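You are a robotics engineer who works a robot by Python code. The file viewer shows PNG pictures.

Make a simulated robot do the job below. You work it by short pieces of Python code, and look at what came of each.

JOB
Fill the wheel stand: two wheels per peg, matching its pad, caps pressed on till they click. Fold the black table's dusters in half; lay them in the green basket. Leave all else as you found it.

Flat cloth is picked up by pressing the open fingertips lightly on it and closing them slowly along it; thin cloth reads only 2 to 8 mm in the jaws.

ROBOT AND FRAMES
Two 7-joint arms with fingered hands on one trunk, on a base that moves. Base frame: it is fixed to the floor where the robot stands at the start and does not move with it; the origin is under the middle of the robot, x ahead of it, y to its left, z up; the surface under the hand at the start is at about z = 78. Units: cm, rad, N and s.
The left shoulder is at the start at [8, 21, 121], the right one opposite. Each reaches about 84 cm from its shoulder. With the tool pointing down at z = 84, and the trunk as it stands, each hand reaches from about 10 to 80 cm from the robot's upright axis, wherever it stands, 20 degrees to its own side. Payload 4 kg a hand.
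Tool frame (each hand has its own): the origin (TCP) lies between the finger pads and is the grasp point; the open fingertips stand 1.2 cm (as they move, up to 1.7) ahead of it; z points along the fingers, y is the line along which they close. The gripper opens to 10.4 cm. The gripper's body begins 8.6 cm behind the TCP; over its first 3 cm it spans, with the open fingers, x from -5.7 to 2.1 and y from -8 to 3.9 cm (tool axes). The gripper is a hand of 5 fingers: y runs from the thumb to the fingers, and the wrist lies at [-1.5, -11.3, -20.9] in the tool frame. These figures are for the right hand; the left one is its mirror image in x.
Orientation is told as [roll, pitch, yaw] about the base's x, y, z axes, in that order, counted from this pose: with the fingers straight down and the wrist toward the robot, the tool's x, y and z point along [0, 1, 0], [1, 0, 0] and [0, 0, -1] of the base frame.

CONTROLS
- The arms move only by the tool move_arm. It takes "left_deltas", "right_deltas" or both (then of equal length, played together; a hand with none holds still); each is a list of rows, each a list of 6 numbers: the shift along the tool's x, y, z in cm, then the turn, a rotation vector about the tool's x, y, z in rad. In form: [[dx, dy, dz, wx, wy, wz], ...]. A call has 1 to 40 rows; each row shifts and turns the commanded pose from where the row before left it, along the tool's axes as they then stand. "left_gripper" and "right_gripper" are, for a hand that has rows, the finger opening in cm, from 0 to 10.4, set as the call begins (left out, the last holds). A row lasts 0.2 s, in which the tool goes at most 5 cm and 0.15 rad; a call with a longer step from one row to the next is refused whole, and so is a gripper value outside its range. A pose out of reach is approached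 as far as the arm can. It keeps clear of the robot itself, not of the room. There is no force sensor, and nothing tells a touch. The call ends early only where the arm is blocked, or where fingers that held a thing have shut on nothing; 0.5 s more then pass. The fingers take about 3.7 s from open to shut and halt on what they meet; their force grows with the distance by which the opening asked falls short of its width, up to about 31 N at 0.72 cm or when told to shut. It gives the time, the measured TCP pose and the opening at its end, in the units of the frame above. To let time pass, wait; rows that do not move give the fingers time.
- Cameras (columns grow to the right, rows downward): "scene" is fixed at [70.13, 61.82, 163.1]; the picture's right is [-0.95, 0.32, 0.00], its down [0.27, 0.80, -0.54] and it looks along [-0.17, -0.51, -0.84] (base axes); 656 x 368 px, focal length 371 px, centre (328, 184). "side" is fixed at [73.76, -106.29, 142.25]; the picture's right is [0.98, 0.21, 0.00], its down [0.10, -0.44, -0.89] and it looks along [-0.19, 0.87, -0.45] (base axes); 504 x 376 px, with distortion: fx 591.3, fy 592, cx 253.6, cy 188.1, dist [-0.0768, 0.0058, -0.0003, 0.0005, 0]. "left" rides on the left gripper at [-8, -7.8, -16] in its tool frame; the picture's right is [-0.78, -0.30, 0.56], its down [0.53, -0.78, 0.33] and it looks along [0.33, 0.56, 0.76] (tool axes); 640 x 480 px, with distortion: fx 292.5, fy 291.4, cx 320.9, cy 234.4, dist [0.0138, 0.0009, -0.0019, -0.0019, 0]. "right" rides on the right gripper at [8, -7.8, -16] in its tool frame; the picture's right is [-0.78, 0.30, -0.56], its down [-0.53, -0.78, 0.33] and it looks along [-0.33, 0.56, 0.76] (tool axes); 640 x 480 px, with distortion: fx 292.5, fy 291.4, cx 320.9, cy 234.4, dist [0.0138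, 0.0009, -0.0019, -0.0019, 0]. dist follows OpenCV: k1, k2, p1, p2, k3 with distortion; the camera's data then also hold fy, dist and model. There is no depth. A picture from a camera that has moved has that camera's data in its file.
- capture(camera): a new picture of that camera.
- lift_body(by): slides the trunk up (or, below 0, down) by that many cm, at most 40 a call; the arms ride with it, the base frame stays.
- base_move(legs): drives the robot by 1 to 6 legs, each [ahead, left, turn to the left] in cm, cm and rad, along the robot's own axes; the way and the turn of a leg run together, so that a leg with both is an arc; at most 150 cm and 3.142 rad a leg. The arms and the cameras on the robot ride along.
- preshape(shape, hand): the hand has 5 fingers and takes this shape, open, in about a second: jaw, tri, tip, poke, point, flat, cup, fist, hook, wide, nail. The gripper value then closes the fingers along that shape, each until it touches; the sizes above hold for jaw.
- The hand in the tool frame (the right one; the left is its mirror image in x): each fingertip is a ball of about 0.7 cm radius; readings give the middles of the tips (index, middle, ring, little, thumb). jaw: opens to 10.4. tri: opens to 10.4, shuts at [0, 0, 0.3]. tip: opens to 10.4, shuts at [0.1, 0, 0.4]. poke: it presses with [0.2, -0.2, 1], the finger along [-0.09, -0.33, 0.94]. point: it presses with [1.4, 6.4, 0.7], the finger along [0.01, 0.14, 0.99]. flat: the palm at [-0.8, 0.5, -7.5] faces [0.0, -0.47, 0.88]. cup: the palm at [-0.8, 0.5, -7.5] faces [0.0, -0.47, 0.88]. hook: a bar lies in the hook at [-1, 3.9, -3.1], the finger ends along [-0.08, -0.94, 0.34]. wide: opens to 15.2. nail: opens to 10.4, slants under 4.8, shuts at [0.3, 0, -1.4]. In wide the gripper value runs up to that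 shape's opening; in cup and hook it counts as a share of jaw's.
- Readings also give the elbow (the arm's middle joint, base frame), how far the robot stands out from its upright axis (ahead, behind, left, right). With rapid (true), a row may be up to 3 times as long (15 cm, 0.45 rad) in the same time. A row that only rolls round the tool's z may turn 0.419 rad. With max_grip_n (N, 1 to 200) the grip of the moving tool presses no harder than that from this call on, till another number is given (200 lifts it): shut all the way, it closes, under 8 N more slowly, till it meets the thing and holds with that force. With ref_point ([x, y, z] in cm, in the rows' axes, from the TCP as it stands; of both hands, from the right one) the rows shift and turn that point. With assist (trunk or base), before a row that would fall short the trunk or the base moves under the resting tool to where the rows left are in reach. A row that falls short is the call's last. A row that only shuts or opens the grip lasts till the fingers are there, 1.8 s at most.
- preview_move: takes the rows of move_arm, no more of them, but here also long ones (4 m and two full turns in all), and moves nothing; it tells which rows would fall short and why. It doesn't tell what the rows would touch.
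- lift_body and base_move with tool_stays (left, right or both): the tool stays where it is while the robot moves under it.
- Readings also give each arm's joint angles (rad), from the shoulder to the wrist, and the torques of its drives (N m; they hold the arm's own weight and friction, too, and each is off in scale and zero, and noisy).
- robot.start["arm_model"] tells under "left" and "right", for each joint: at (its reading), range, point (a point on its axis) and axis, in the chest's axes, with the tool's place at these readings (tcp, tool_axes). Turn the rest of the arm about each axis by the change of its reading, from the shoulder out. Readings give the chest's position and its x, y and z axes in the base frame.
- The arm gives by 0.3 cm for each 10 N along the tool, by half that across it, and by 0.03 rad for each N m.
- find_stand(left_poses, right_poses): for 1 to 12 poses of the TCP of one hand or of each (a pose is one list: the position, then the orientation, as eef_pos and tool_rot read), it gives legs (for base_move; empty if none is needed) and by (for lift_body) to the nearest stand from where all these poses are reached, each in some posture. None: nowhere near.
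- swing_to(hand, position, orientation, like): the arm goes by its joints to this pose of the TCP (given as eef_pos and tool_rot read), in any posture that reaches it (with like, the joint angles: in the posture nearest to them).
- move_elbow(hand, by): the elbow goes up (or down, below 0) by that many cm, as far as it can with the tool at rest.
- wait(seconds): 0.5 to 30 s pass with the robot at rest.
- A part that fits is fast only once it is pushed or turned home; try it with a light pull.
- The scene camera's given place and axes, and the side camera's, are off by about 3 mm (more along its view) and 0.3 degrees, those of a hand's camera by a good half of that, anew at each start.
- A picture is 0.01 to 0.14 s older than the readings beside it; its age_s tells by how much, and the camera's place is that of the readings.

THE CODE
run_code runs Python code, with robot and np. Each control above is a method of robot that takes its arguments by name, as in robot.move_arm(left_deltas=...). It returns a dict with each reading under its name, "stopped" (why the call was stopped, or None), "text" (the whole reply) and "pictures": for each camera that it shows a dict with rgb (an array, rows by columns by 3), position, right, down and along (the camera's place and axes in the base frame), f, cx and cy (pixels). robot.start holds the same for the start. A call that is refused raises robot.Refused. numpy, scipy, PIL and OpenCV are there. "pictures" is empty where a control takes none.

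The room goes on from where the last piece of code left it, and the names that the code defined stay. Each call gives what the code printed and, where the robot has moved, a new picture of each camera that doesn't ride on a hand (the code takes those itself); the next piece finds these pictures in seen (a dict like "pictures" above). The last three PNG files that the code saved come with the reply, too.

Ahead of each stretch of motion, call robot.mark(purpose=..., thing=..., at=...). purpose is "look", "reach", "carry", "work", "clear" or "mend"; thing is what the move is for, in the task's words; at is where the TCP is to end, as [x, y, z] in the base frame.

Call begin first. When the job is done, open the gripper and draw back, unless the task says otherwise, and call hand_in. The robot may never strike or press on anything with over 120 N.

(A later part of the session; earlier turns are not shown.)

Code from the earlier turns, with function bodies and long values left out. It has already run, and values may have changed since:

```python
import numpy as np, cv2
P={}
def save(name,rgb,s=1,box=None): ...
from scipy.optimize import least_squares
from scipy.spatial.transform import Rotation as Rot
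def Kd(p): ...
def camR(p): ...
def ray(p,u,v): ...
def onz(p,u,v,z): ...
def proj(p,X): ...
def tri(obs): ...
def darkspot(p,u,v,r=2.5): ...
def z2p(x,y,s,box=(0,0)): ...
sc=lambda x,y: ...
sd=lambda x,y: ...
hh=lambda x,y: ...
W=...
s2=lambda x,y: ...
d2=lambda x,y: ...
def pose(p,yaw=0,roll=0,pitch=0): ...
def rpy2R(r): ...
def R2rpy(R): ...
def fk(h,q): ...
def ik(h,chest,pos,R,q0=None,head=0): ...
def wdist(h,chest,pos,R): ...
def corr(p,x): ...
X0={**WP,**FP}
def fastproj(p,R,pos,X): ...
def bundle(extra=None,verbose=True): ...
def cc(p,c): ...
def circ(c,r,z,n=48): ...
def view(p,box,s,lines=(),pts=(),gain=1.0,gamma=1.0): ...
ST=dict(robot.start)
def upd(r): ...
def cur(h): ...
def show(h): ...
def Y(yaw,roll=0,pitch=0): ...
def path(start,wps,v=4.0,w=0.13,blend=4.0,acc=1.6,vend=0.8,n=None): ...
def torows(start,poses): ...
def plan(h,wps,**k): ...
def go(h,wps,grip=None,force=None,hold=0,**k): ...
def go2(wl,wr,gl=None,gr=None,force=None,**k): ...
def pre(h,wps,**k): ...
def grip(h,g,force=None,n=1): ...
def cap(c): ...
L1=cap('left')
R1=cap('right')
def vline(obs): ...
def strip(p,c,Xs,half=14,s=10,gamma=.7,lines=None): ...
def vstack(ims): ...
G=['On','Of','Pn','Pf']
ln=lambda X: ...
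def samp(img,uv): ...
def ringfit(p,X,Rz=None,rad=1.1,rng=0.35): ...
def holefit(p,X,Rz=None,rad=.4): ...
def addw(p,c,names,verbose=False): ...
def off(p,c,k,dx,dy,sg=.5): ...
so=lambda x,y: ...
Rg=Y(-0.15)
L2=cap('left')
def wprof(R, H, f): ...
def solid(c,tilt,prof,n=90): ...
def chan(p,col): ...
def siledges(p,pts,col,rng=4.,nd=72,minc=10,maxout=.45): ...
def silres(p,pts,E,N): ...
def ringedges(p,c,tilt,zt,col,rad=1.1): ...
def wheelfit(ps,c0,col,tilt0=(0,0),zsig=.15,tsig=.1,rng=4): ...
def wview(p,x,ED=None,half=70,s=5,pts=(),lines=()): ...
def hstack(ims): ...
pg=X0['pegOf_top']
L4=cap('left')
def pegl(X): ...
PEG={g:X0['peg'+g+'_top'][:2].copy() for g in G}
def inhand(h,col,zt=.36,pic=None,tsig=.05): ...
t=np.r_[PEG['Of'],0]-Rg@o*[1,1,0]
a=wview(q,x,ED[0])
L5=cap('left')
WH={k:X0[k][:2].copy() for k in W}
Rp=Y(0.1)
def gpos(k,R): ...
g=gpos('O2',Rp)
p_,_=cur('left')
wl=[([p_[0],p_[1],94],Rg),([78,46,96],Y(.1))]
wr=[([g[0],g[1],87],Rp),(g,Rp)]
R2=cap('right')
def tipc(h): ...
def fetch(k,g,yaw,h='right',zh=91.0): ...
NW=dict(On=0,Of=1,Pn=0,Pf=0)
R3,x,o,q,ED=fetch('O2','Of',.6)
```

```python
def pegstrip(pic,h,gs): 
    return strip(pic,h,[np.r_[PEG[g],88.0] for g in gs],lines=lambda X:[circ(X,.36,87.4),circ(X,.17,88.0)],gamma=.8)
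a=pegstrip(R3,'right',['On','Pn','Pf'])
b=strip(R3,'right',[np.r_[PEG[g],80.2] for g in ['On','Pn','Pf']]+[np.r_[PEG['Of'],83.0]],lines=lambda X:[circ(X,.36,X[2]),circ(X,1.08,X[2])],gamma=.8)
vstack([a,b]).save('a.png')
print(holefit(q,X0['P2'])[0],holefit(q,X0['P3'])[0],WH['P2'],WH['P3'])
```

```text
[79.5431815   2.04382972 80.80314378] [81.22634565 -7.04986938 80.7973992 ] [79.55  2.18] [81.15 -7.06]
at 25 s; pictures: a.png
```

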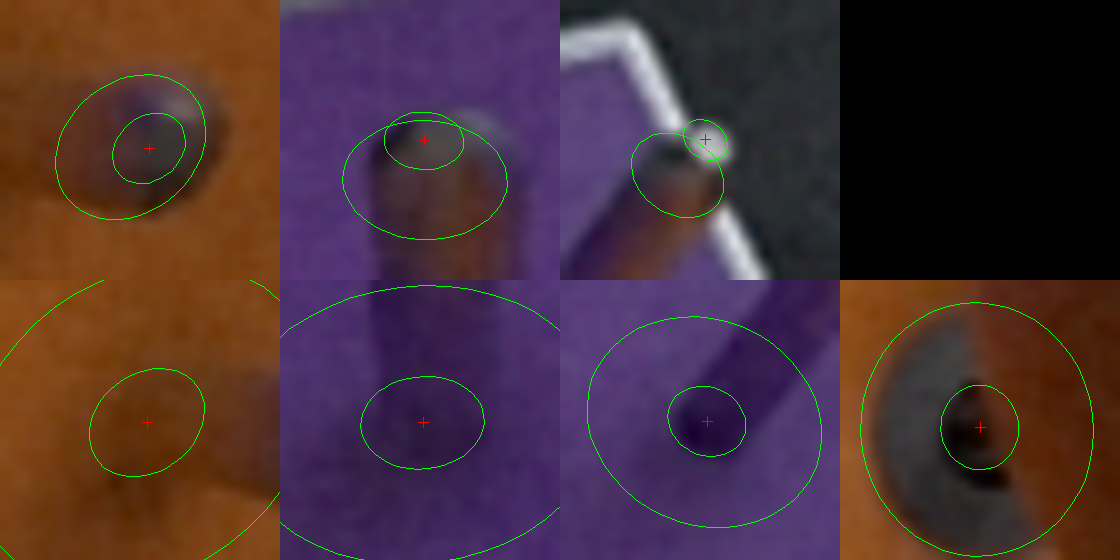

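```python
GO=dict(On=(-1,-1),Of=(1,-1),Pn=(-1,1),Pf=(1,1))
def standpegs(x):
    c,s_=np.cos(x[2]),np.sin(x[2]); M=np.array([[c,-s_],[s_,c]])
    return {g:x[:2]+M@(np.array(v)*x[3]) for g,v in GO.items()},M
def padedges(p,x):
    pg_,M=standpegs(x); out=[]
    a=p['rgb'].astype(float)
    for g in G:
        ch=chan(p,g[0])
        for k,n in enumerate([(1,0),(0,1),(-1,0),(0,-1)]):
            n=np.array(n,float); tg=np.array([-n[1],n[0]])
            for s_ in np.linspace(-3.6,3.6,10):
                t=np.linspace(-.45,.3,31)
                pts=np.c_[pg_[g]+(M@(np.outer(n,x[4]+t)+(tg*s_)[:,None])).T,np.full(31,x[5])]
                if ((pts-p['position'])@p['along']).min()<5: continue
                uv=proj(p,pts)
                if uv.min()<2 or uv[:,0].max()>637 or uv[:,1].max()>477: continue
                v=samp(ch,uv)[:,0]; ins,o_=v[:5].mean(),v[-3:].mean()
                if ins<25 or o_>.4*ins or v[:8].min()<.75*ins: continue
                lv=(ins+o_)/2; j=np.argmax(v<lv); f=(v[j-1]-lv)/(v[j-1]-v[j]+1e-9)
                out.append((g,n,uv[j-1]+f*(uv[j]-uv[j-1])))
    return out
def padres(p,x,ED,RY):
    pg_,M=standpegs(x); o=p['position']
    return np.array([ (M@n)@((o+r*(x[5]-o[2])/r[2])[:2]-pg_[g])-x[4] for (g,n,uv),r in zip(ED,RY)])
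SX=np.array([69.78,17.72,-.028,4.5,4.2,80.2])
def standfit(p,free=(0,1,2)):
    x=SX.copy(); free=list(free)
    for it in range(2):
        ED=padedges(p,x); RY=[ray(p,*e[2])[1] for e in ED]
        def f(y):
            z=x.copy(); z[free]=y; return padres(p,z,ED,RY)
        s=least_squares(f,x[free],loss='cauchy',f_scale=.04); x[free]=s.x
    return x,len(ED),np.median(abs(s.fun))
for n,p,h in [('L0',P['left'],'left'),('L1',L1,'left'),('L2',L2,'left'),('L4',L4,'left'),('L5',L5,'left'),('R1',R1,'right'),('R3',R3,'right')]:
    print(n,*[np.round(v,3) for v in standfit(cc(p,h),(0,1,2,4,5))],'|',*[np.round(v,3) for v in standfit(cc(p,h))])
print(PEG, standpegs(SX)[0])
```

```text
L0 [ 6.9681e+01  1.7691e+01 -3.3000e-02  4.5000e+00  4.0870e+00  8.0346e+01] 139 0.015 | [ 6.9867e+01  1.7693e+01 -3.7000e-02  4.5000e+00  4.2000e+00  8.0200e+01] 145 0.058
L1 [ 6.9777e+01  1.7731e+01 -3.4000e-02  4.5000e+00  4.1860e+00  8.0206e+01] 149 0.014 | [ 6.9779e+01  1.7732e+01 -3.4000e-02  4.5000e+00  4.2000e+00  8.0200e+01] 149 0.014
L2 [ 6.9854e+01  1.7761e+01 -3.1000e-02  4.5000e+00  4.1990e+00  8.0162e+01] 41 0.006 | [ 6.9848e+01  1.7755e+01 -3.1000e-02  4.5000e+00  4.2000e+00  8.0200e+01] 41 0.008
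L4 [ 6.9827e+01  1.7749e+01 -3.4000e-02  4.5000e+00  4.1840e+00  8.0172e+01] 101 0.012 | [ 6.9822e+01  1.7746e+01 -3.4000e-02  4.5000e+00  4.2000e+00  8.0200e+01] 101 0.015
L5 [ 6.9832e+01  1.7761e+01 -3.4000e-02  4.5000e+00  4.1830e+00  8.0210e+01] 79 0.009 | [ 6.9832e+01  1.7772e+01 -3.4000e-02  4.5000e+00  4.2000e+00  8.0200e+01] 79 0.017
R1 [ 6.9770e+01  1.7718e+01 -3.0000e-02  4.5000e+00  4.1670e+00  8.0179e+01] 80 0.008 | [ 6.9740e+01  1.7733e+01 -3.0000e-02  4.5000e+00  4.2000e+00  8.0200e+01] 80 0.018
R3 [ 6.9889e+01  1.7696e+01 -3.1000e-02  4.5000e+00  4.1910e+00  8.0112e+01] 144 0.007 | [ 6.9873e+01  1.7689e+01 -3.1000e-02  4.5000e+00  4.2000e+00  8.0200e+01] 143 0.02
{'On': array([65.12903049, 13.37519012]), 'Of': array([74.13101711, 13.10593764]), 'Pn': array([65.40351949, 22.31741968]), 'Pf': array([74.47844052, 22.09182641])} {'On': array([65.15578035, 13.34774742]), 'Of': array([74.15225258, 13.09578035]), 'Pn': array([65.40774742, 22.34421965]), 'Pf': array([74.40421965, 22.09225258])}
at 25 s; pictures: none, as the robot has not moved
```

```python
np.set_printoptions(suppress=True,linewidth=160)
SX=np.array([69.82,17.73,-.032,4.5,4.19,80.18]); PEG=standpegs(SX)[0]
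def seat(g,col,x,q,h='right',stages=False):
    sx,n,m=standfit(q,(0,1)); pg_=standpegs(sx)[0][g]; print('  stand',sx[:2].round(2),n,round(m,3),'peg',pg_.round(2))
    assert n>25 and m<.05 and np.linalg.norm(sx[:2]-SX[:2])<.3
    p_,R_=cur(h); bot=x[:3]+Rot.from_rotvec([x[3],x[4],0]).apply([0,0,-1.15])
    d=pg_-bot[:2]; print('  correction',d.round(2)); assert np.linalg.norm(d)<.5 and np.linalg.norm(x[3:])<.05
    t=p_[:2]+d; dz=p_[2]-x[2]; zend=81.86+3.3*NW[g]+dz
    Rt=Y(R2rpy(R_)[2])
    poses=[(np.r_[t,z],Rt) for z in [p_[2]-.4,p_[2]-.8,89.3+dz,88.8+dz,88.2+dz]]
    if not stages: poses+=path(poses[-1],[(np.r_[t,zend],Rt)],v=1.4,vend=.6,acc=.5)
    r=upd(robot.move_arm(**{h+'_deltas':torows(cur(h),poses)})); show(h); print('  aim',np.r_[t,zend].round(2),ST[h+'_joint torques'])
    return t,zend,Rt,dz
t,zend,Rt,dz=seat('Of','O',x,q,stages=True)
x2,o2,q2,ED=inhand('right','O',zt=dz)
if np.linalg.norm(o2-o)<.15:
    go('right',[(np.r_[t,zend],Rt)],v=1.2,vend=.5,acc=.5); print(ST['right_joint torques'])
    x2,o2,q2,ED=inhand('right','O',zt=dz)
hstack([wview(q2,x2,ED[0]),wview(cc(cap('side'),'side'),x2,half=35,s=10,pts=[pg])]).save('a.png')
```

```text
stand [69.88 17.69] 143 0.012 peg [74.23 13.05]
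  correction [ 0.19 -0.05]
right [74.29, 13.14, 88.58] [0.005, 0.002, 0.602] gap 4.79 elbow [36.5, 11.3, 105.1] t 26.4
  aim [74.29 13.14 85.57] [0.75, 14.71, -4.43, 4.84, 0.77, 1.01, 0.07]
  wheel [74.22 13.06 88.17] tilt [-0.006  0.011] tool [-0.03 -0.1   0.41] fit 0.21
right [74.29, 13.14, 85.51] [-0.002, 0.0, 0.602] gap 4.79 elbow [36.0, 10.8, 104.0] t 27.7
[0.43, 14.07, -4.61, 5.21, 0.82, 1.06, 0.07]
  wheel [74.2  13.07 85.1 ] tilt [-0.014  0.005] tool [-0.01 -0.12  0.41] fit 0.2
at 28 s; pictures: scene, side, a.png
```

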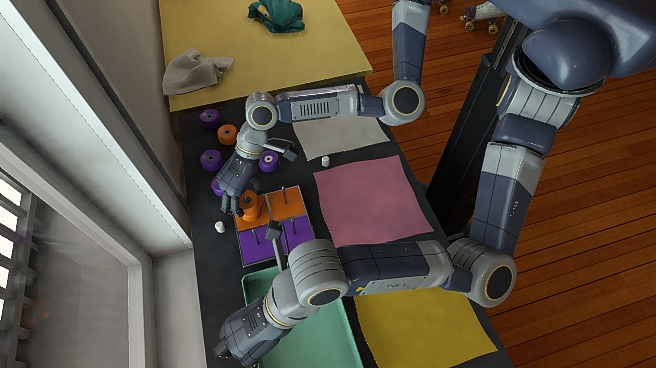

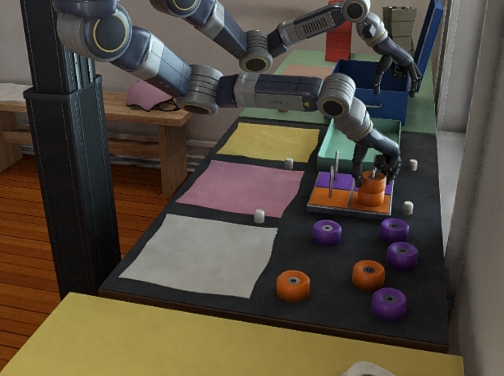

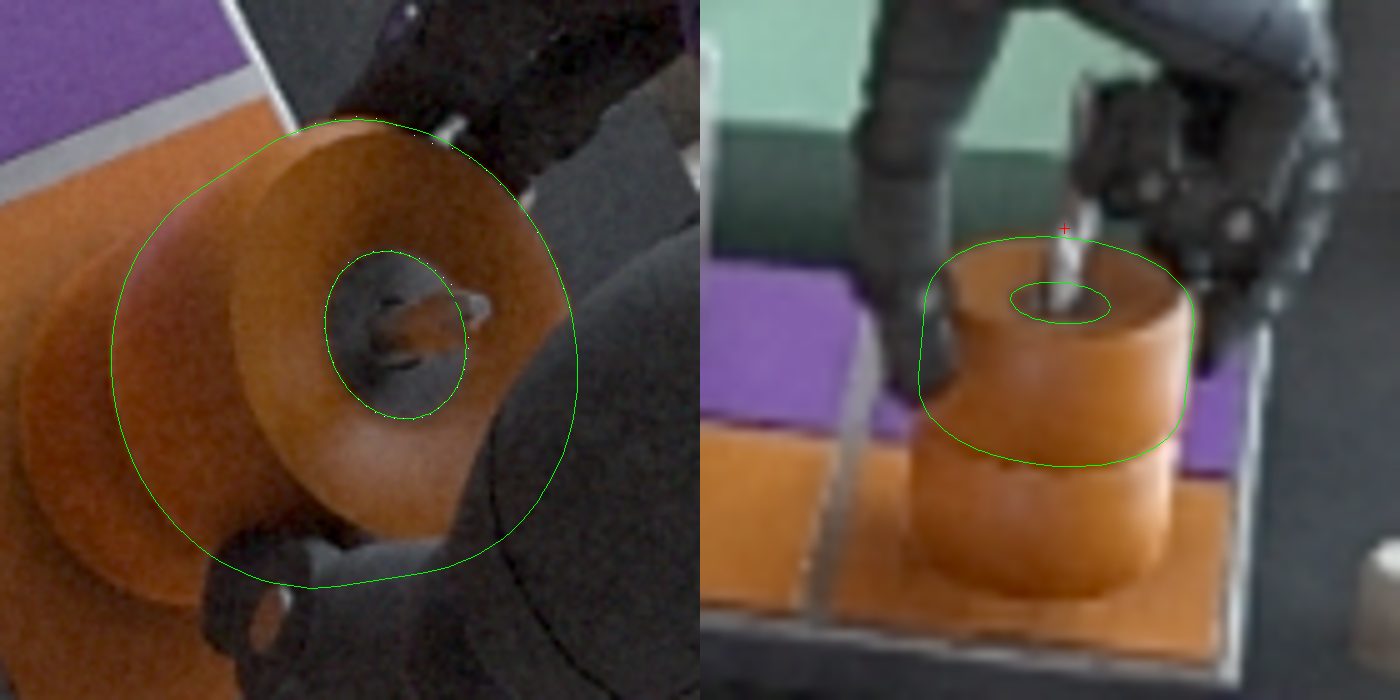

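```python
NAME={'O':'orange wheel','P':'purple wheel'}
def release(g,col,h='right'):
    p_,_=cur(h); robot.mark(purpose='clear',thing=NAME[col],at=[p_[0],p_[1],92]); grip(h,7.4); NW[g]+=1
def goto(k,yaw=.1,h='right'):
    p_,R_=cur(h); Rp=Y(yaw); g=gpos(k,Rp)
    d=g[:2]-p_[:2]; L=np.linalg.norm(d); u=d/L; m=p_[:2]+u*min(L-.01,max(14,L-5))
    Rm=Y(yaw+.25*(R2rpy(R_)[2]-yaw))
    wps=[([p_[0],p_[1],92.5],R_),([m[0],m[1],92],Rm),([g[0],g[1],86],Rp),(g,Rp)]
    r=robot.preview_move(**{h+'_deltas':plan(h,wps)}); assert r['text'].startswith('every row'),r['text']
    robot.mark(purpose='reach',thing=NAME[k[0]],at=g.tolist())
    go(h,wps,blend=3.5)
    q=cc(cap(h),h); x,m,ED=wheelfit([q],np.r_[WH[k],79.67],k[0],zsig=.01,tsig=.01); p_,R_=cur(h); o=R_.T@(x[:3]-p_); print('  wheel in tool',o.round(2))
    assert np.linalg.norm(o[:2]-[0,-.1])<.35
release('Of','O'); goto('O3')
R4,x,o,q,ED=fetch('O3','On',.75)
hstack([wview(q,x,ED[0]),wview(cc(cap('side'),'side'),x,half=35,s=10)]).save('a.png')
```

```text
right [74.29, 13.1, 85.57] [-0.003, -0.002, 0.602] gap 7.52 elbow [36.0, 10.8, 104.0] t 29.2
  tips [[0.93, 4.42, 0.43], [-0.9, 4.4, 0.44], [-2.51, -0.71, -5.58], [-3.67, -0.8, -6.18], [-0.02, -4.5, 0.24]]
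right [75.12, -14.88, 80.09] [-0.004, 0.0, 0.099] gap 7.52 elbow [41.9, 3.3, 101.6] t 32.2
  wheel in tool [ 0.03 -0.05  0.42]
right [75.13, -14.87, 80.13] [-0.005, -0.002, 0.099] gap 4.86 elbow [41.9, 3.3, 101.6] t 34.5
  tips [[0.94, 2.94, 0.48], [-0.89, 3.1, 0.46], [-2.54, -0.74, -6.04], [-3.6, -0.66, -6.71], [0.0, -3.46, 0.27]]
every row is in reach
right fingertips at the last pose, as now bent (base frame): [[66.9, 16.2, 90.7], [68.2, 14.9, 90.7], [66.5, 11.1, 97.1], [67.3, 10.3, 97.8], [62.8, 11.1, 90.8]]
right [65.38, 13.48, 91.03] [0.002, 0.0, 0.747] gap 4.79 elbow [30.2, 12.5, 103.2] t 37.5
  wheel [65.37 13.35 90.57] tilt [-0.016  0.002] tool [-0.09 -0.1   0.46] fit 0.22
  tips say [-0.01 -0.12]
at 37 s; pictures: scene, side, a.png
```

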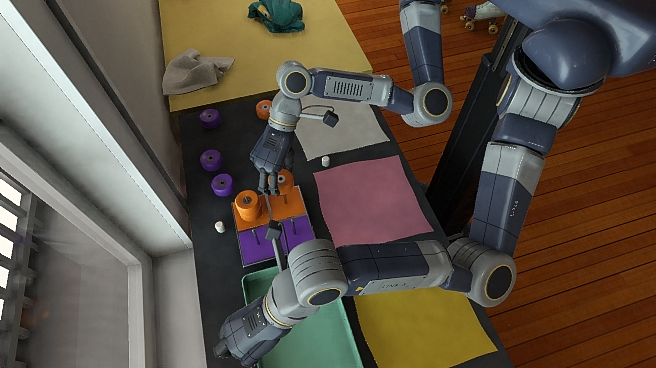

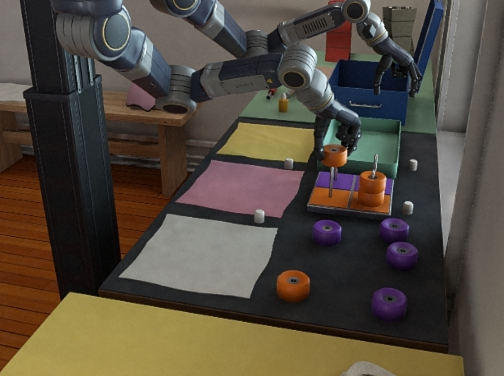

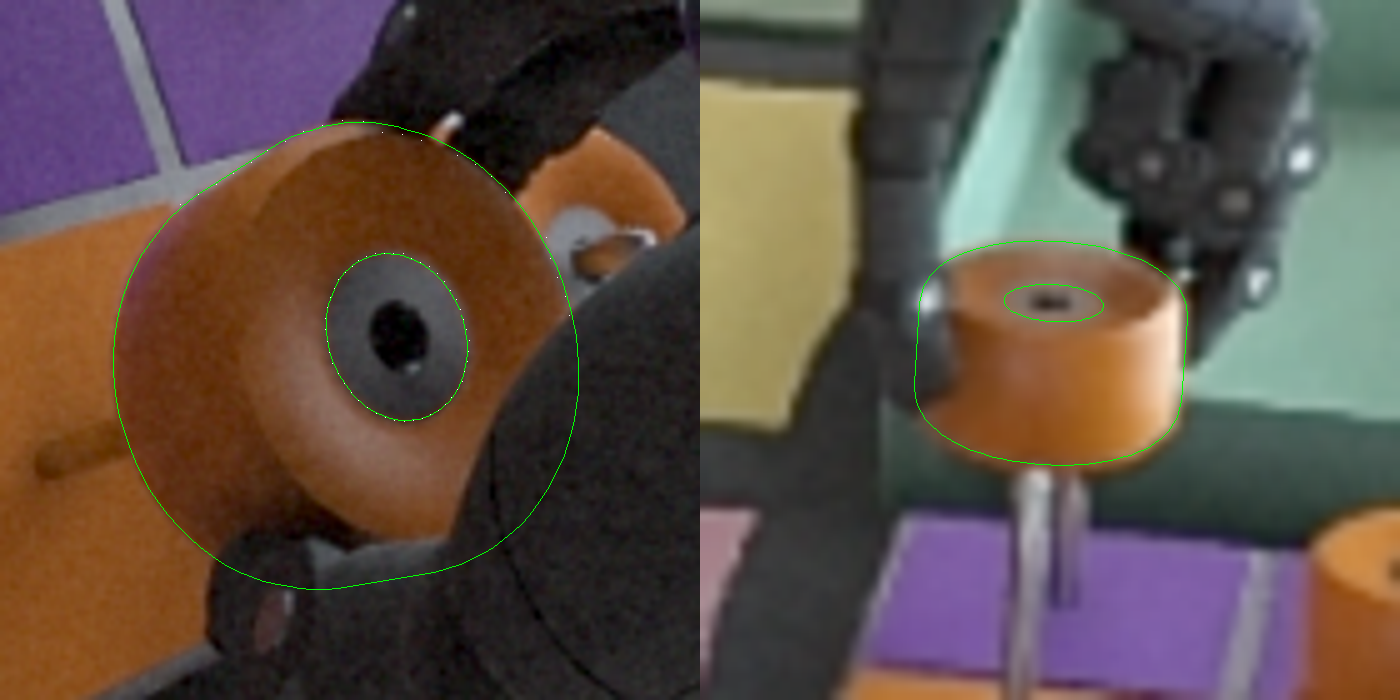

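```python
def seatcheck(g,col,x,o,q,h='right'):
    t,zend,Rt,dz=seat(g,col,x,q,h)
    x2,o2,q2,ED=inhand(h,col,zt=dz)
    ok=np.linalg.norm(o2-o)<.2 and abs(cur(h)[0][2]-zend)<.25
    hstack([wview(q2,x2,ED[0]),wview(cc(cap('side'),'side'),x2,half=35,s=10)]).save('a.png')
    print('seated',ok); return ok
seatcheck('On','O',x,o,q)
```

```text
stand [69.9  17.71] 100 0.016 peg [65.26 13.35]
  correction [-0.11  0.02]
right [65.23, 13.5, 82.36] [0.002, 0.002, 0.749] gap 4.79 elbow [28.4, 10.4, 100.1] t 40.1
  aim [65.27 13.5  82.32] [0.35, 10.26, -3.85, 5.84, 0.79, 0.59, 0.1]
  wheel [65.19 13.37 81.9 ] tilt [-0.011  0.01 ] tool [-0.07 -0.12  0.46] fit 0.21
seated True
at 40 s; pictures: scene, side, a.png
```

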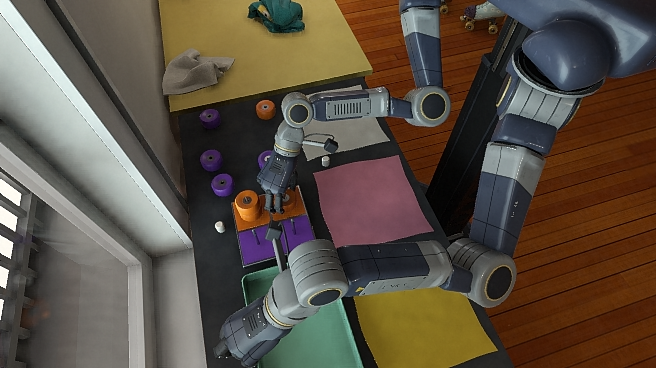

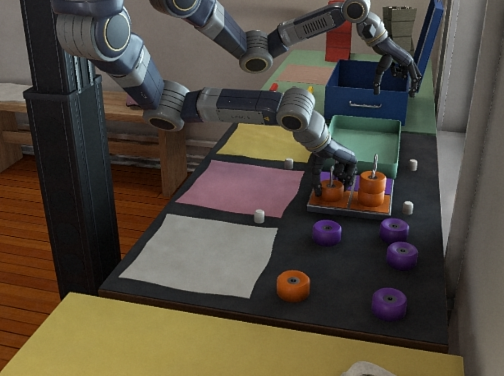

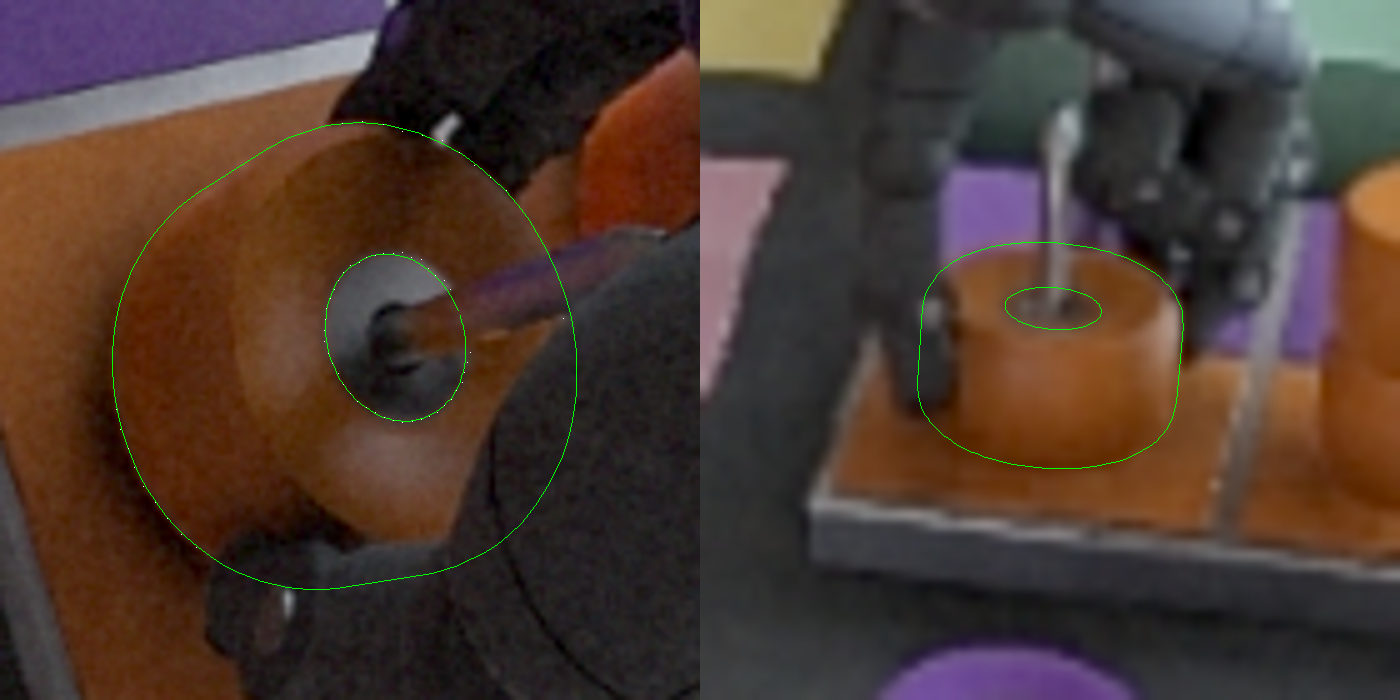

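```python
release('On','O'); goto('O1')
R5,x,o,q,ED=fetch('O1','On',.75)
seatcheck('On','O',x,o,q)
```

```text
right [65.2, 13.52, 82.3] [0.002, 0.002, 0.749] gap 7.56 elbow [28.4, 10.3, 100.1] t 41.6
  tips [[0.87, 4.48, 0.42], [-0.85, 4.37, 0.42], [-2.4, -0.74, -5.7], [-3.74, -0.8, -6.22], [0.01, -4.57, 0.22]]
right [62.25, -21.08, 80.16] [0.002, 0.002, 0.101] gap 7.56 elbow [38.2, 3.3, 98.7] t 45.1
  wheel in tool [ 0.11 -0.1   0.49]
right [62.26, -21.09, 80.12] [0.0, 0.0, 0.101] gap 4.79 elbow [38.2, 3.3, 98.7] t 47.2
  tips [[0.9, 3.08, 0.37], [-0.89, 3.14, 0.35], [-2.58, -0.65, -6.05], [-3.61, -0.82, -6.59], [-0.11, -3.41, 0.23]]
every row is in reach
right fingertips at the last pose, as now bent (base frame): [[67.0, 16.3, 90.6], [68.2, 15.0, 90.6], [66.5, 11.2, 97.0], [67.1, 10.4, 97.6], [62.8, 11.2, 90.7]]
right [65.35, 13.52, 90.92] [-0.002, 0.004, 0.747] gap 4.75 elbow [30.2, 12.3, 102.9] t 50.3
  wheel [65.23 13.5  90.47] tilt [-0.01  -0.003] tool [ 0.07 -0.09  0.45] fit 0.22
  tips say [ 0.01 -0.11]
  stand [69.9  17.69] 98 0.016 peg [65.26 13.33]
  correction [ 0.02 -0.16]
right [65.35, 13.38, 85.65] [0.002, -0.003, 0.749] gap 4.75 elbow [29.0, 10.9, 100.9] t 52.3
  aim [65.37 13.36 85.61] [0.24, 11.67, -4.09, 5.98, 0.89, 0.6, 0.08]
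  wheel [65.22 13.36 85.2 ] tilt [-0.003 -0.005] tool [ 0.07 -0.11  0.45] fit 0.25
seated True
at 52 s; pictures: scene, side, a.png
```

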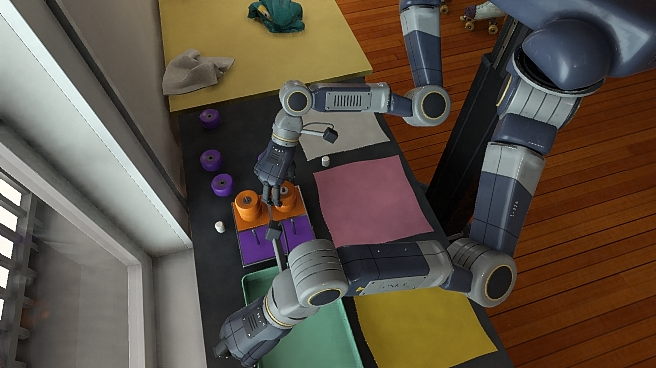

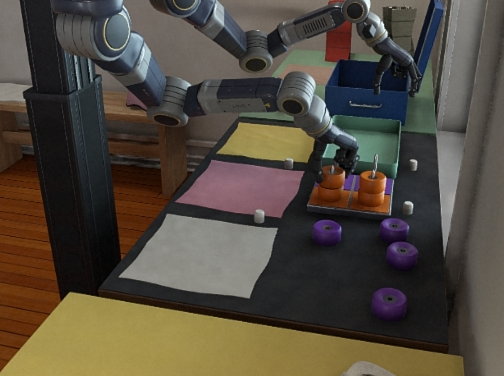

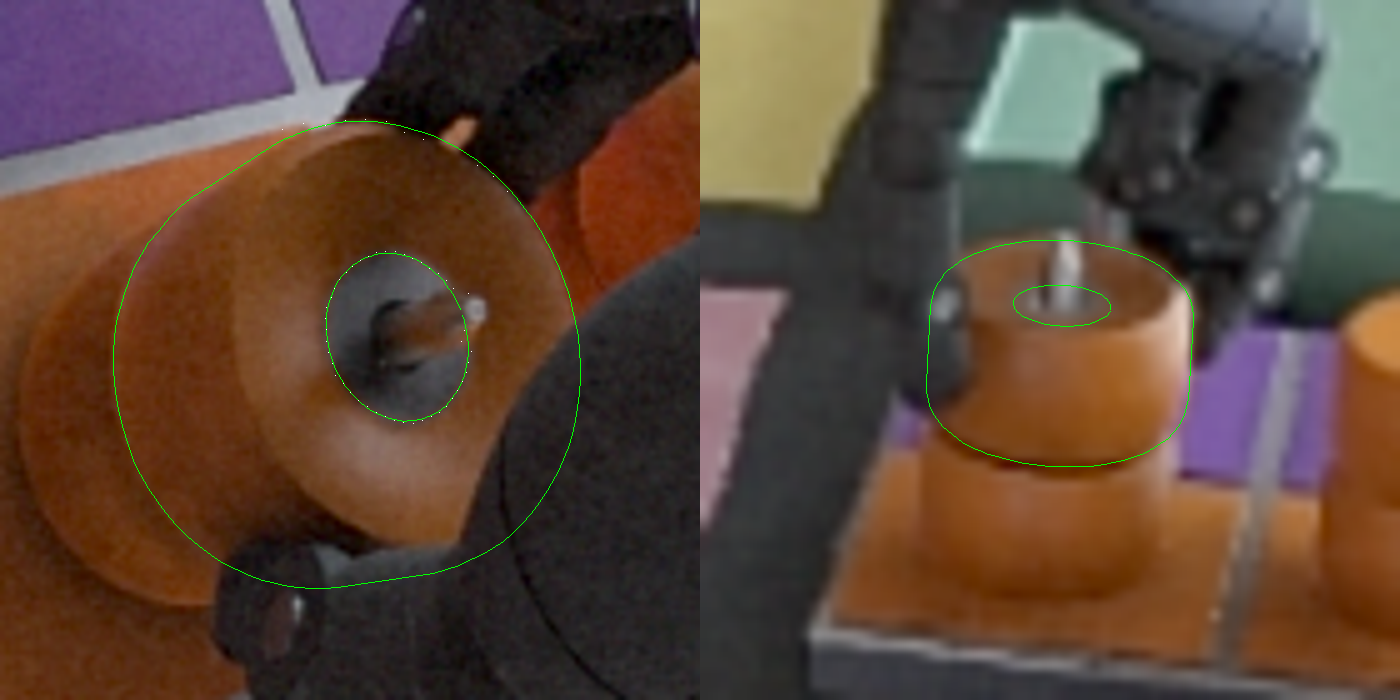

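```python
release('On','O'); goto('P1',yaw=.6)
R6,x,o,q,ED=fetch('P1','Pn',.72)
wview(q,x,ED[0]).save('b.png')
seatcheck('Pn','P',x,o,q)
```

```text
right [65.37, 13.42, 85.67] [0.002, -0.003, 0.747] gap 7.6 elbow [29.0, 10.9, 100.9] t 53.6
  tips [[0.93, 4.41, 0.32], [-0.95, 4.37, 0.41], [-2.52, -0.65, -5.71], [-3.74, -0.72, -6.47], [0.02, -4.61, 0.29]]
right [66.16, -1.54, 80.02] [-0.002, 0.0, 0.6] gap 7.6 elbow [32.3, 7.2, 98.6] t 56.1
  wheel in tool [ 0.08 -0.12  0.35]
right [66.15, -1.55, 80.03] [-0.002, 0.002, 0.6] gap 4.83 elbow [32.3, 7.2, 98.5] t 58.4
  tips [[0.89, 3.0, 0.37], [-0.94, 2.9, 0.43], [-2.51, -0.68, -6.07], [-3.6, -0.7, -6.57], [-0.04, -3.56, 0.24]]
every row is in reach
right fingertips at the last pose, as now bent (base frame): [[67.2, 25.1, 90.7], [68.3, 23.7, 90.7], [66.6, 20.1, 97.2], [67.3, 19.3, 97.7], [62.8, 20.1, 90.7]]
right [65.5, 22.48, 90.98] [0.003, 0.0, 0.721] gap 4.83 elbow [28.6, 13.7, 104.4] t 61.1
  wheel [65.28 22.4  90.62] tilt [0.002 0.004] tool [ 0.09 -0.22  0.36] fit 0.28
  tips say [ 0.15 -0.24]
  stand [69.88 17.7 ] 61 0.011 peg [65.53 22.34]
  correction [ 0.26 -0.07]
right [65.8, 22.43, 82.29] [-0.004, -0.004, 0.721] gap 4.79 elbow [28.0, 11.3, 101.1] t 63.6
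  aim [65.76 22.41 82.22] [0.94, 12.0, -3.65, 5.63, 0.58, 1.27, 0.08]
  wheel [65.51 22.32 81.93] tilt [ 0.001 -0.003] tool [ 0.11 -0.29  0.36] fit 0.42
seated True
at 64 s; pictures: scene, side, b.png, a.png
```

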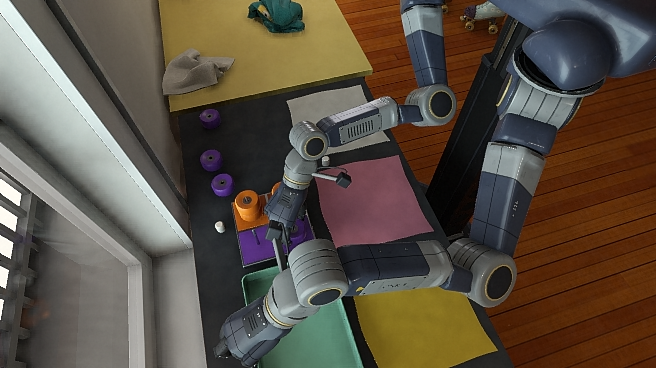

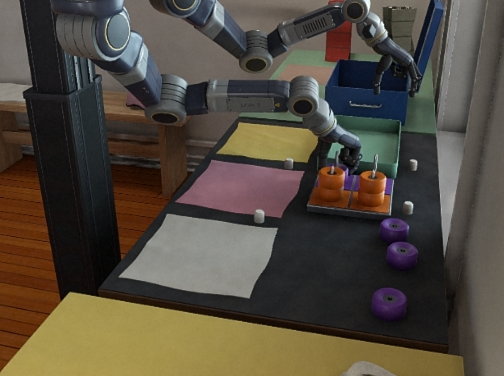

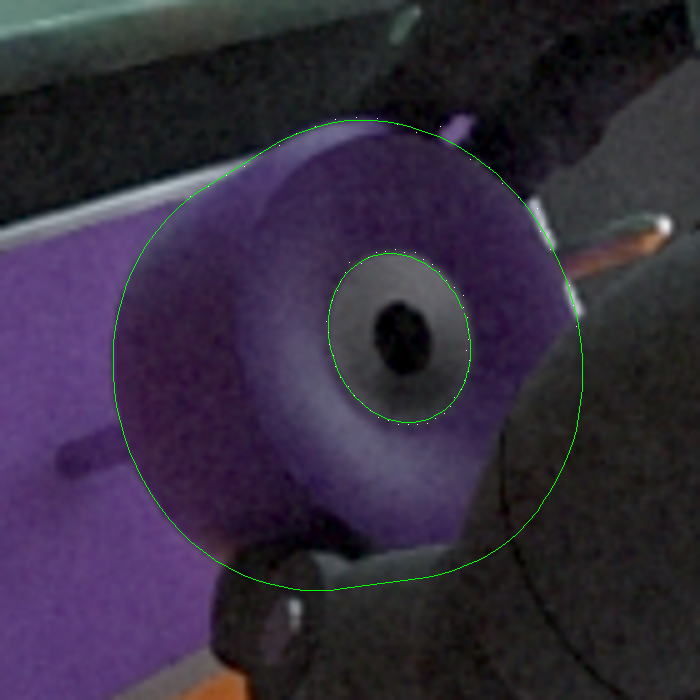

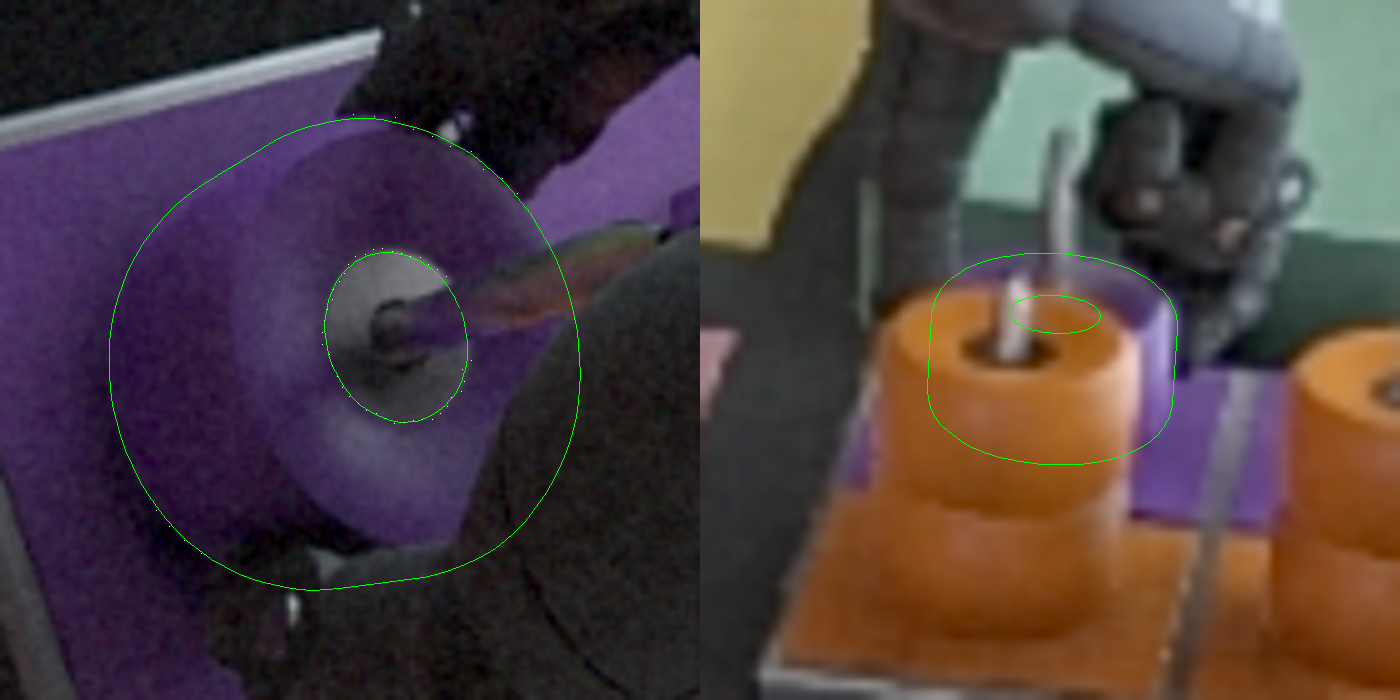

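```python
release('Pn','P'); goto('P2',yaw=.45)
R7,x,o,q,ED=fetch('P2','Pn',.72)
wview(q,x,ED[0]).save('b.png')
seatcheck('Pn','P',x,o,q)
```

```text
right [65.87, 22.43, 82.31] [-0.004, -0.004, 0.721] gap 7.49 elbow [28.1, 11.3, 101.1] t 65.1
  tips [[0.86, 4.41, 0.4], [-0.95, 4.39, 0.37], [-2.52, -0.62, -5.66], [-3.74, -0.81, -6.34], [0.04, -4.4, 0.29]]
right [79.64, 2.18, 79.93] [-0.003, 0.002, 0.45] gap 7.49 elbow [41.5, 5.8, 103.2] t 68.0
  wheel in tool [-0.   -0.12  0.26]
right [79.62, 2.2, 79.95] [-0.003, 0.002, 0.45] gap 4.9 elbow [41.4, 5.8, 103.2] t 69.7
  tips [[0.9, 3.09, 0.37], [-0.89, 3.02, 0.41], [-2.53, -0.65, -5.99], [-3.65, -0.87, -6.57], [-0.01, -3.39, 0.3]]
every row is in reach
right fingertips at the last pose, as now bent (base frame): [[67.3, 25.1, 90.7], [68.4, 23.7, 90.7], [66.6, 20.0, 97.1], [67.3, 19.1, 97.7], [63.0, 20.1, 90.8]]
right [65.55, 22.41, 91.04] [0.002, 0.002, 0.722] gap 4.79 elbow [28.7, 13.7, 104.4] t 72.3
  wheel [65.41 22.29 90.76] tilt [-0.003  0.019] tool [-0.   -0.18  0.28] fit 0.26
  tips say [ 0.03 -0.25]
  stand [69.9 17.7] 58 0.01 peg [65.55 22.34]
  correction [0.16 0.05]
right [65.66, 22.46, 85.51] [0.002, 0.002, 0.721] gap 4.79 elbow [28.2, 12.1, 102.2] t 74.6
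  aim [65.71 22.46 85.44] [0.45, 12.57, -3.91, 5.76, 0.72, 0.79, 0.05]
  wheel [65.51 22.31 85.23] tilt [0.    0.004] tool [-0.02 -0.21  0.28] fit 0.22
seated True
at 75 s; pictures: scene, side, b.png, a.png
```

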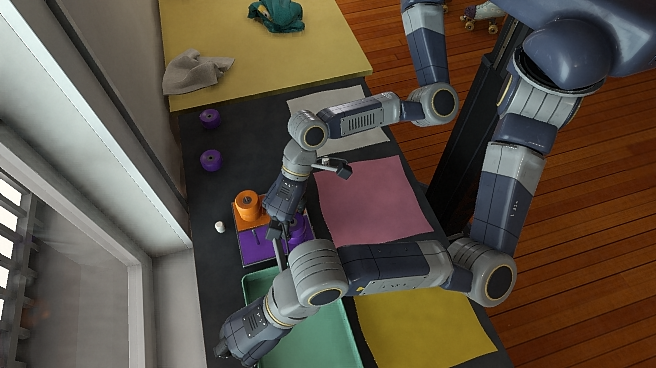

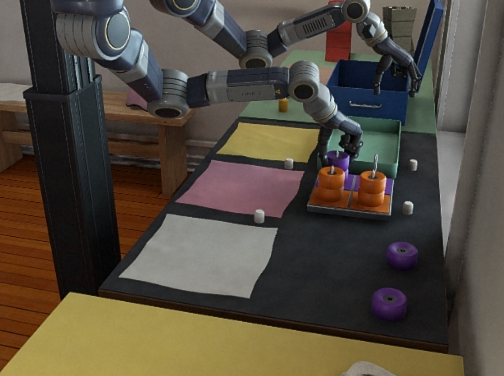

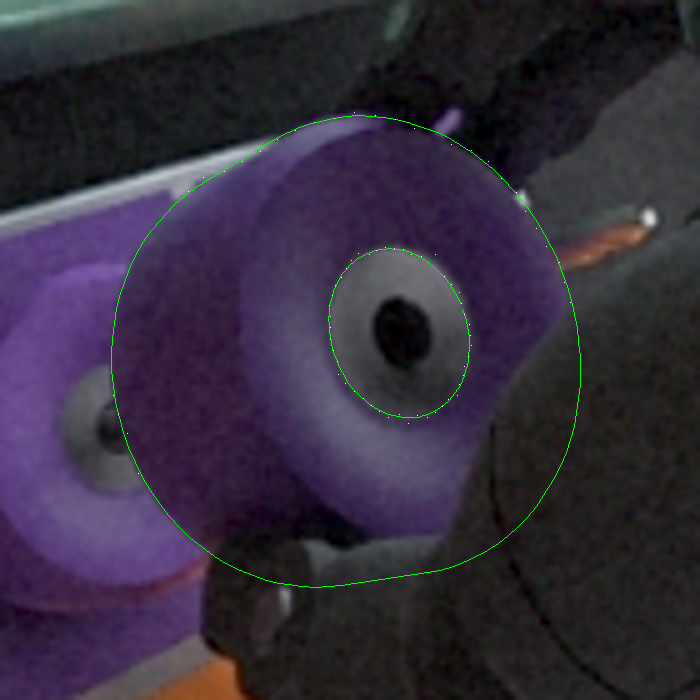

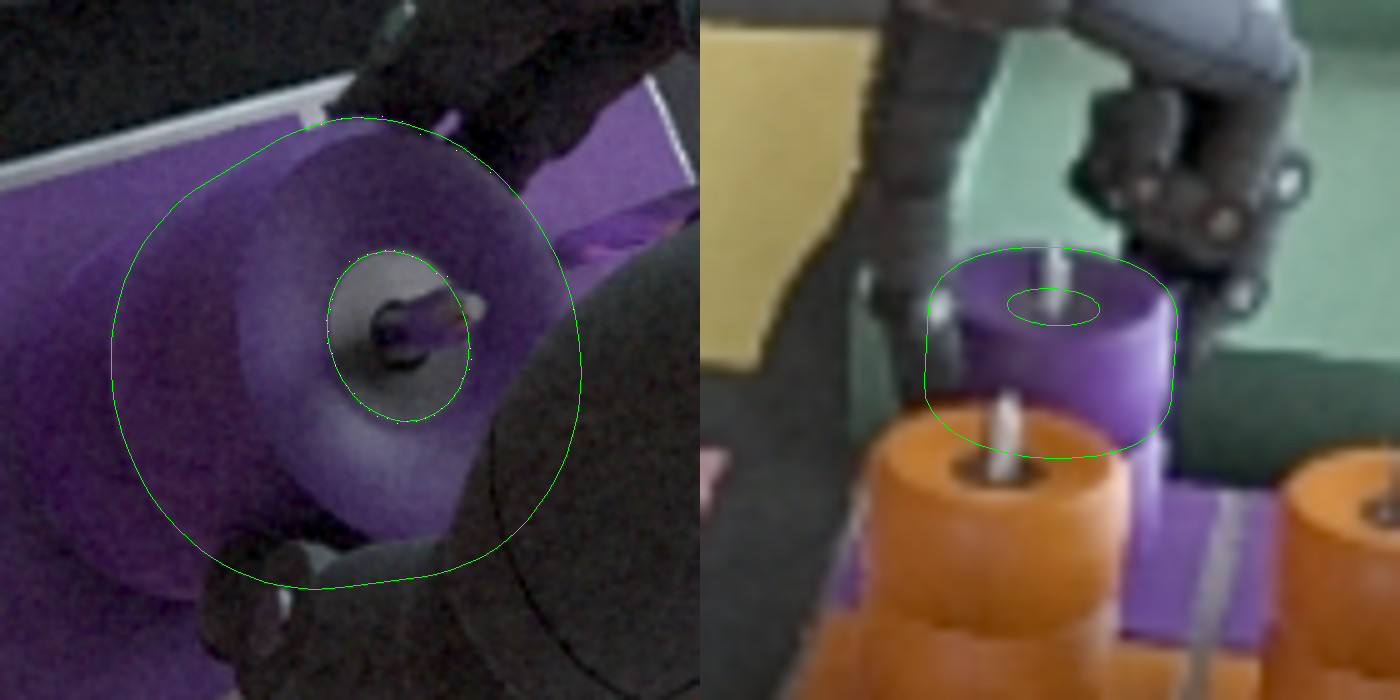

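```python
release('Pn','P'); goto('P3',yaw=.3)
R8,x,o,q,ED=fetch('P3','Pf',.72)
wview(q,x,ED[0]).save('b.png')
seatcheck('Pf','P',x,o,q)
```

```text
right [65.74, 22.47, 85.53] [0.002, 0.002, 0.722] gap 7.49 elbow [28.3, 12.1, 102.2] t 76.1
  tips [[0.86, 4.36, 0.4], [-0.88, 4.35, 0.36], [-2.52, -0.65, -5.69], [-3.65, -0.79, -6.35], [0.01, -4.52, 0.25]]
right [81.18, -7.01, 79.94] [0.002, -0.007, 0.3] gap 7.49 elbow [44.2, 2.6, 103.4] t 79.4
  wheel in tool [-0.02 -0.06  0.27]
right [81.17, -7.04, 79.93] [0.002, -0.007, 0.3] gap 4.86 elbow [44.2, 2.6, 103.4] t 81.1
  tips [[0.95, 3.0, 0.34], [-0.81, 3.13, 0.38], [-2.49, -0.73, -5.99], [-3.52, -0.78, -6.61], [0.08, -3.38, 0.3]]
every row is in reach
right fingertips at the last pose, as now bent (base frame): [[76.3, 24.8, 90.7], [77.5, 23.6, 90.7], [75.7, 19.8, 97.1], [76.4, 18.9, 97.7], [72.0, 20.0, 90.8]]
right [74.63, 22.16, 91.03] [0.002, 0.002, 0.716] gap 4.75 elbow [37.1, 12.5, 107.3] t 84.0
  wheel [74.52 21.98 90.77] tilt [-0.027 -0.005] tool [-0.06 -0.2   0.26] fit 0.24
  tips say [-0.17 -0.18]
  stand [69.91 17.68] 103 0.012 peg [74.55 22.04]
  correction [0.03 0.09]
right [74.68, 22.31, 82.14] [0.003, 0.0, 0.717] gap 4.71 elbow [37.0, 10.4, 104.4] t 86.6
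  aim [74.66 22.25 82.12] [0.35, 15.04, -3.42, 4.88, 0.69, 0.99, 0.09]
  wheel [74.5  22.07 81.88] tilt [-0.008  0.004] tool [-0.06 -0.3   0.26] fit 0.28
seated True
at 87 s; pictures: scene, side, b.png, a.png
```

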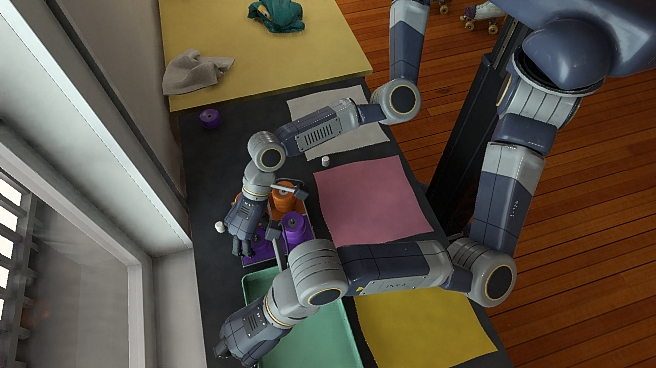

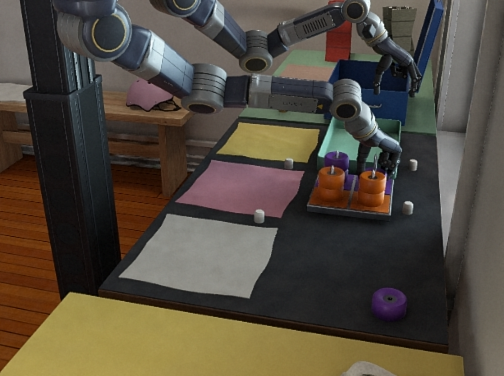

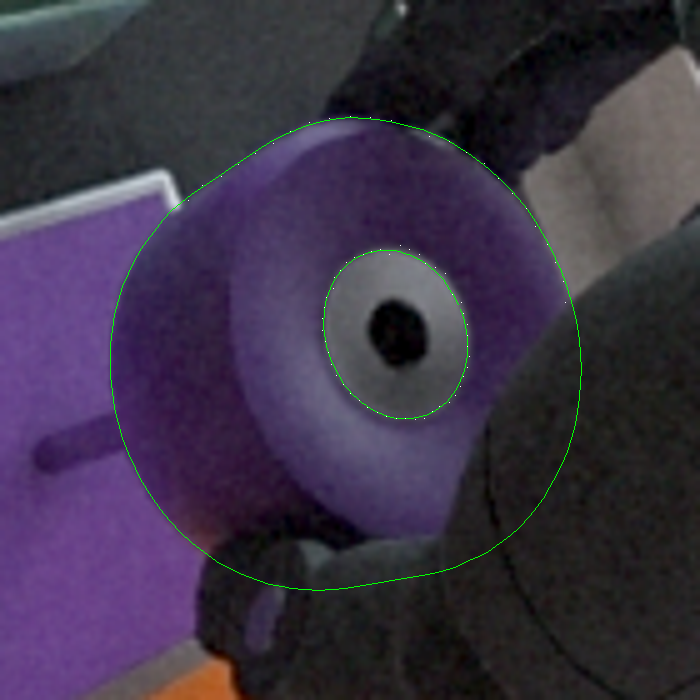

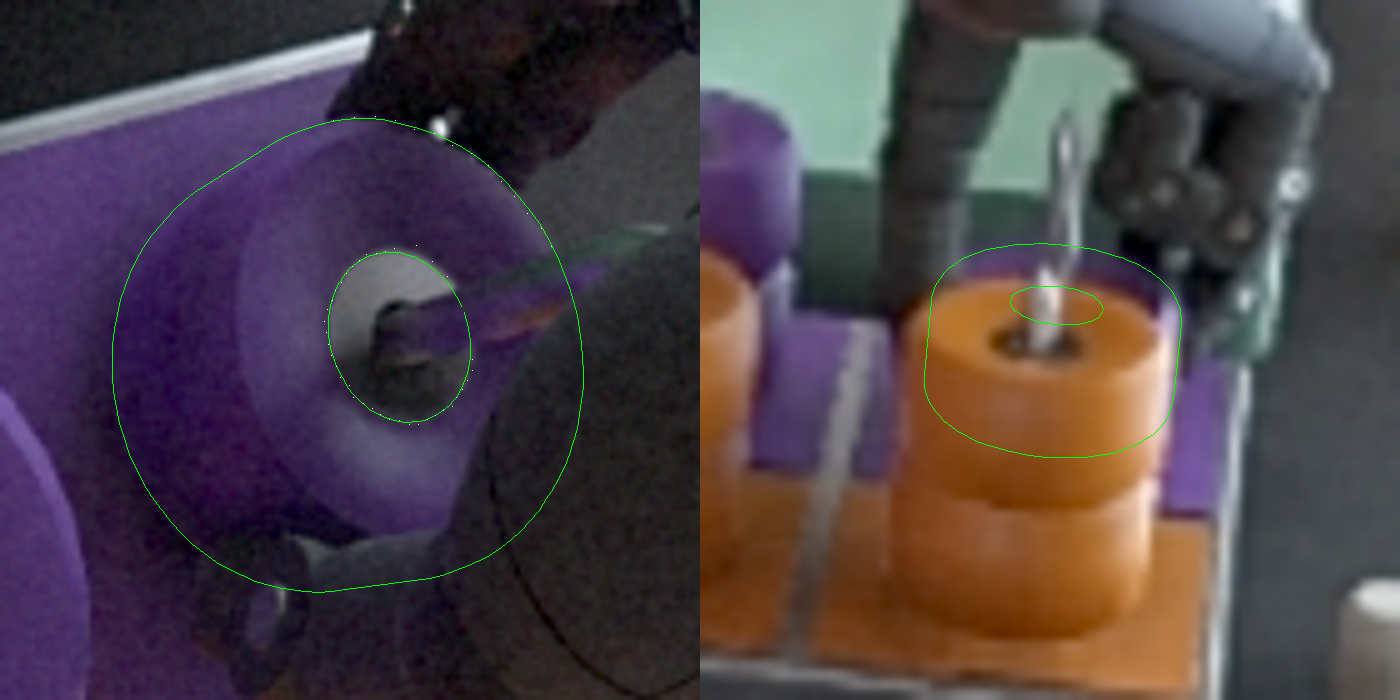

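```python
release('Pf','P'); goto('P4',yaw=.1)
R9,x,o,q,ED=fetch('P4','Pf',.7)
wview(q,x,ED[0]).save('b.png')
seatcheck('Pf','P',x,o,q)
```

```text
right [74.68, 22.26, 82.12] [0.002, 0.0, 0.717] gap 7.6 elbow [37.0, 10.4, 104.4] t 88.1
  tips [[0.85, 4.39, 0.38], [-0.88, 4.49, 0.37], [-2.54, -0.75, -5.69], [-3.6, -0.86, -6.33], [-0.03, -4.52, 0.33]]
right [79.21, -22.8, 80.1] [-0.007, -0.002, 0.103] gap 7.6 elbow [47.3, -3.4, 103.7] t 92.2
  wheel in tool [ 0.06 -0.27  0.43]
right [79.21, -22.83, 80.1] [-0.007, -0.002, 0.103] gap 4.79 elbow [47.3, -3.4, 103.7] t 94.1
  tips [[0.89, 2.91, 0.38], [-0.82, 2.85, 0.39], [-2.49, -0.72, -5.99], [-3.61, -0.79, -6.78], [0.0, -3.56, 0.28]]
every row is in reach
right fingertips at the last pose, as now bent (base frame): [[76.2, 24.7, 90.9], [77.4, 23.3, 90.8], [75.7, 19.7, 97.2], [76.3, 18.8, 97.9], [71.8, 19.8, 90.9]]
right [74.62, 22.16, 91.26] [0.007, -0.005, 0.696] gap 4.71 elbow [36.9, 12.5, 107.3] t 98.3
  wheel [74.35 22.05 90.83] tilt [-0.     0.002] tool [ 0.08 -0.28  0.43] fit 0.3
  tips say [ 0.15 -0.28]
  stand [69.88 17.69] 99 0.01 peg [74.53 22.05]
  correction [0.18 0.  ]
right [74.77, 22.11, 85.57] [-0.005, 0.0, 0.696] gap 4.75 elbow [36.7, 11.4, 105.5] t 100.4
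  aim [74.8  22.16 85.59] [0.44, 16.07, -3.5, 5.41, 0.68, 0.88, 0.07]
  wheel [74.48 22.   85.14] tilt [-0.005  0.005] tool [ 0.11 -0.29  0.43] fit 0.27
seated True
at 100 s; pictures: scene, side, b.png, a.png
```

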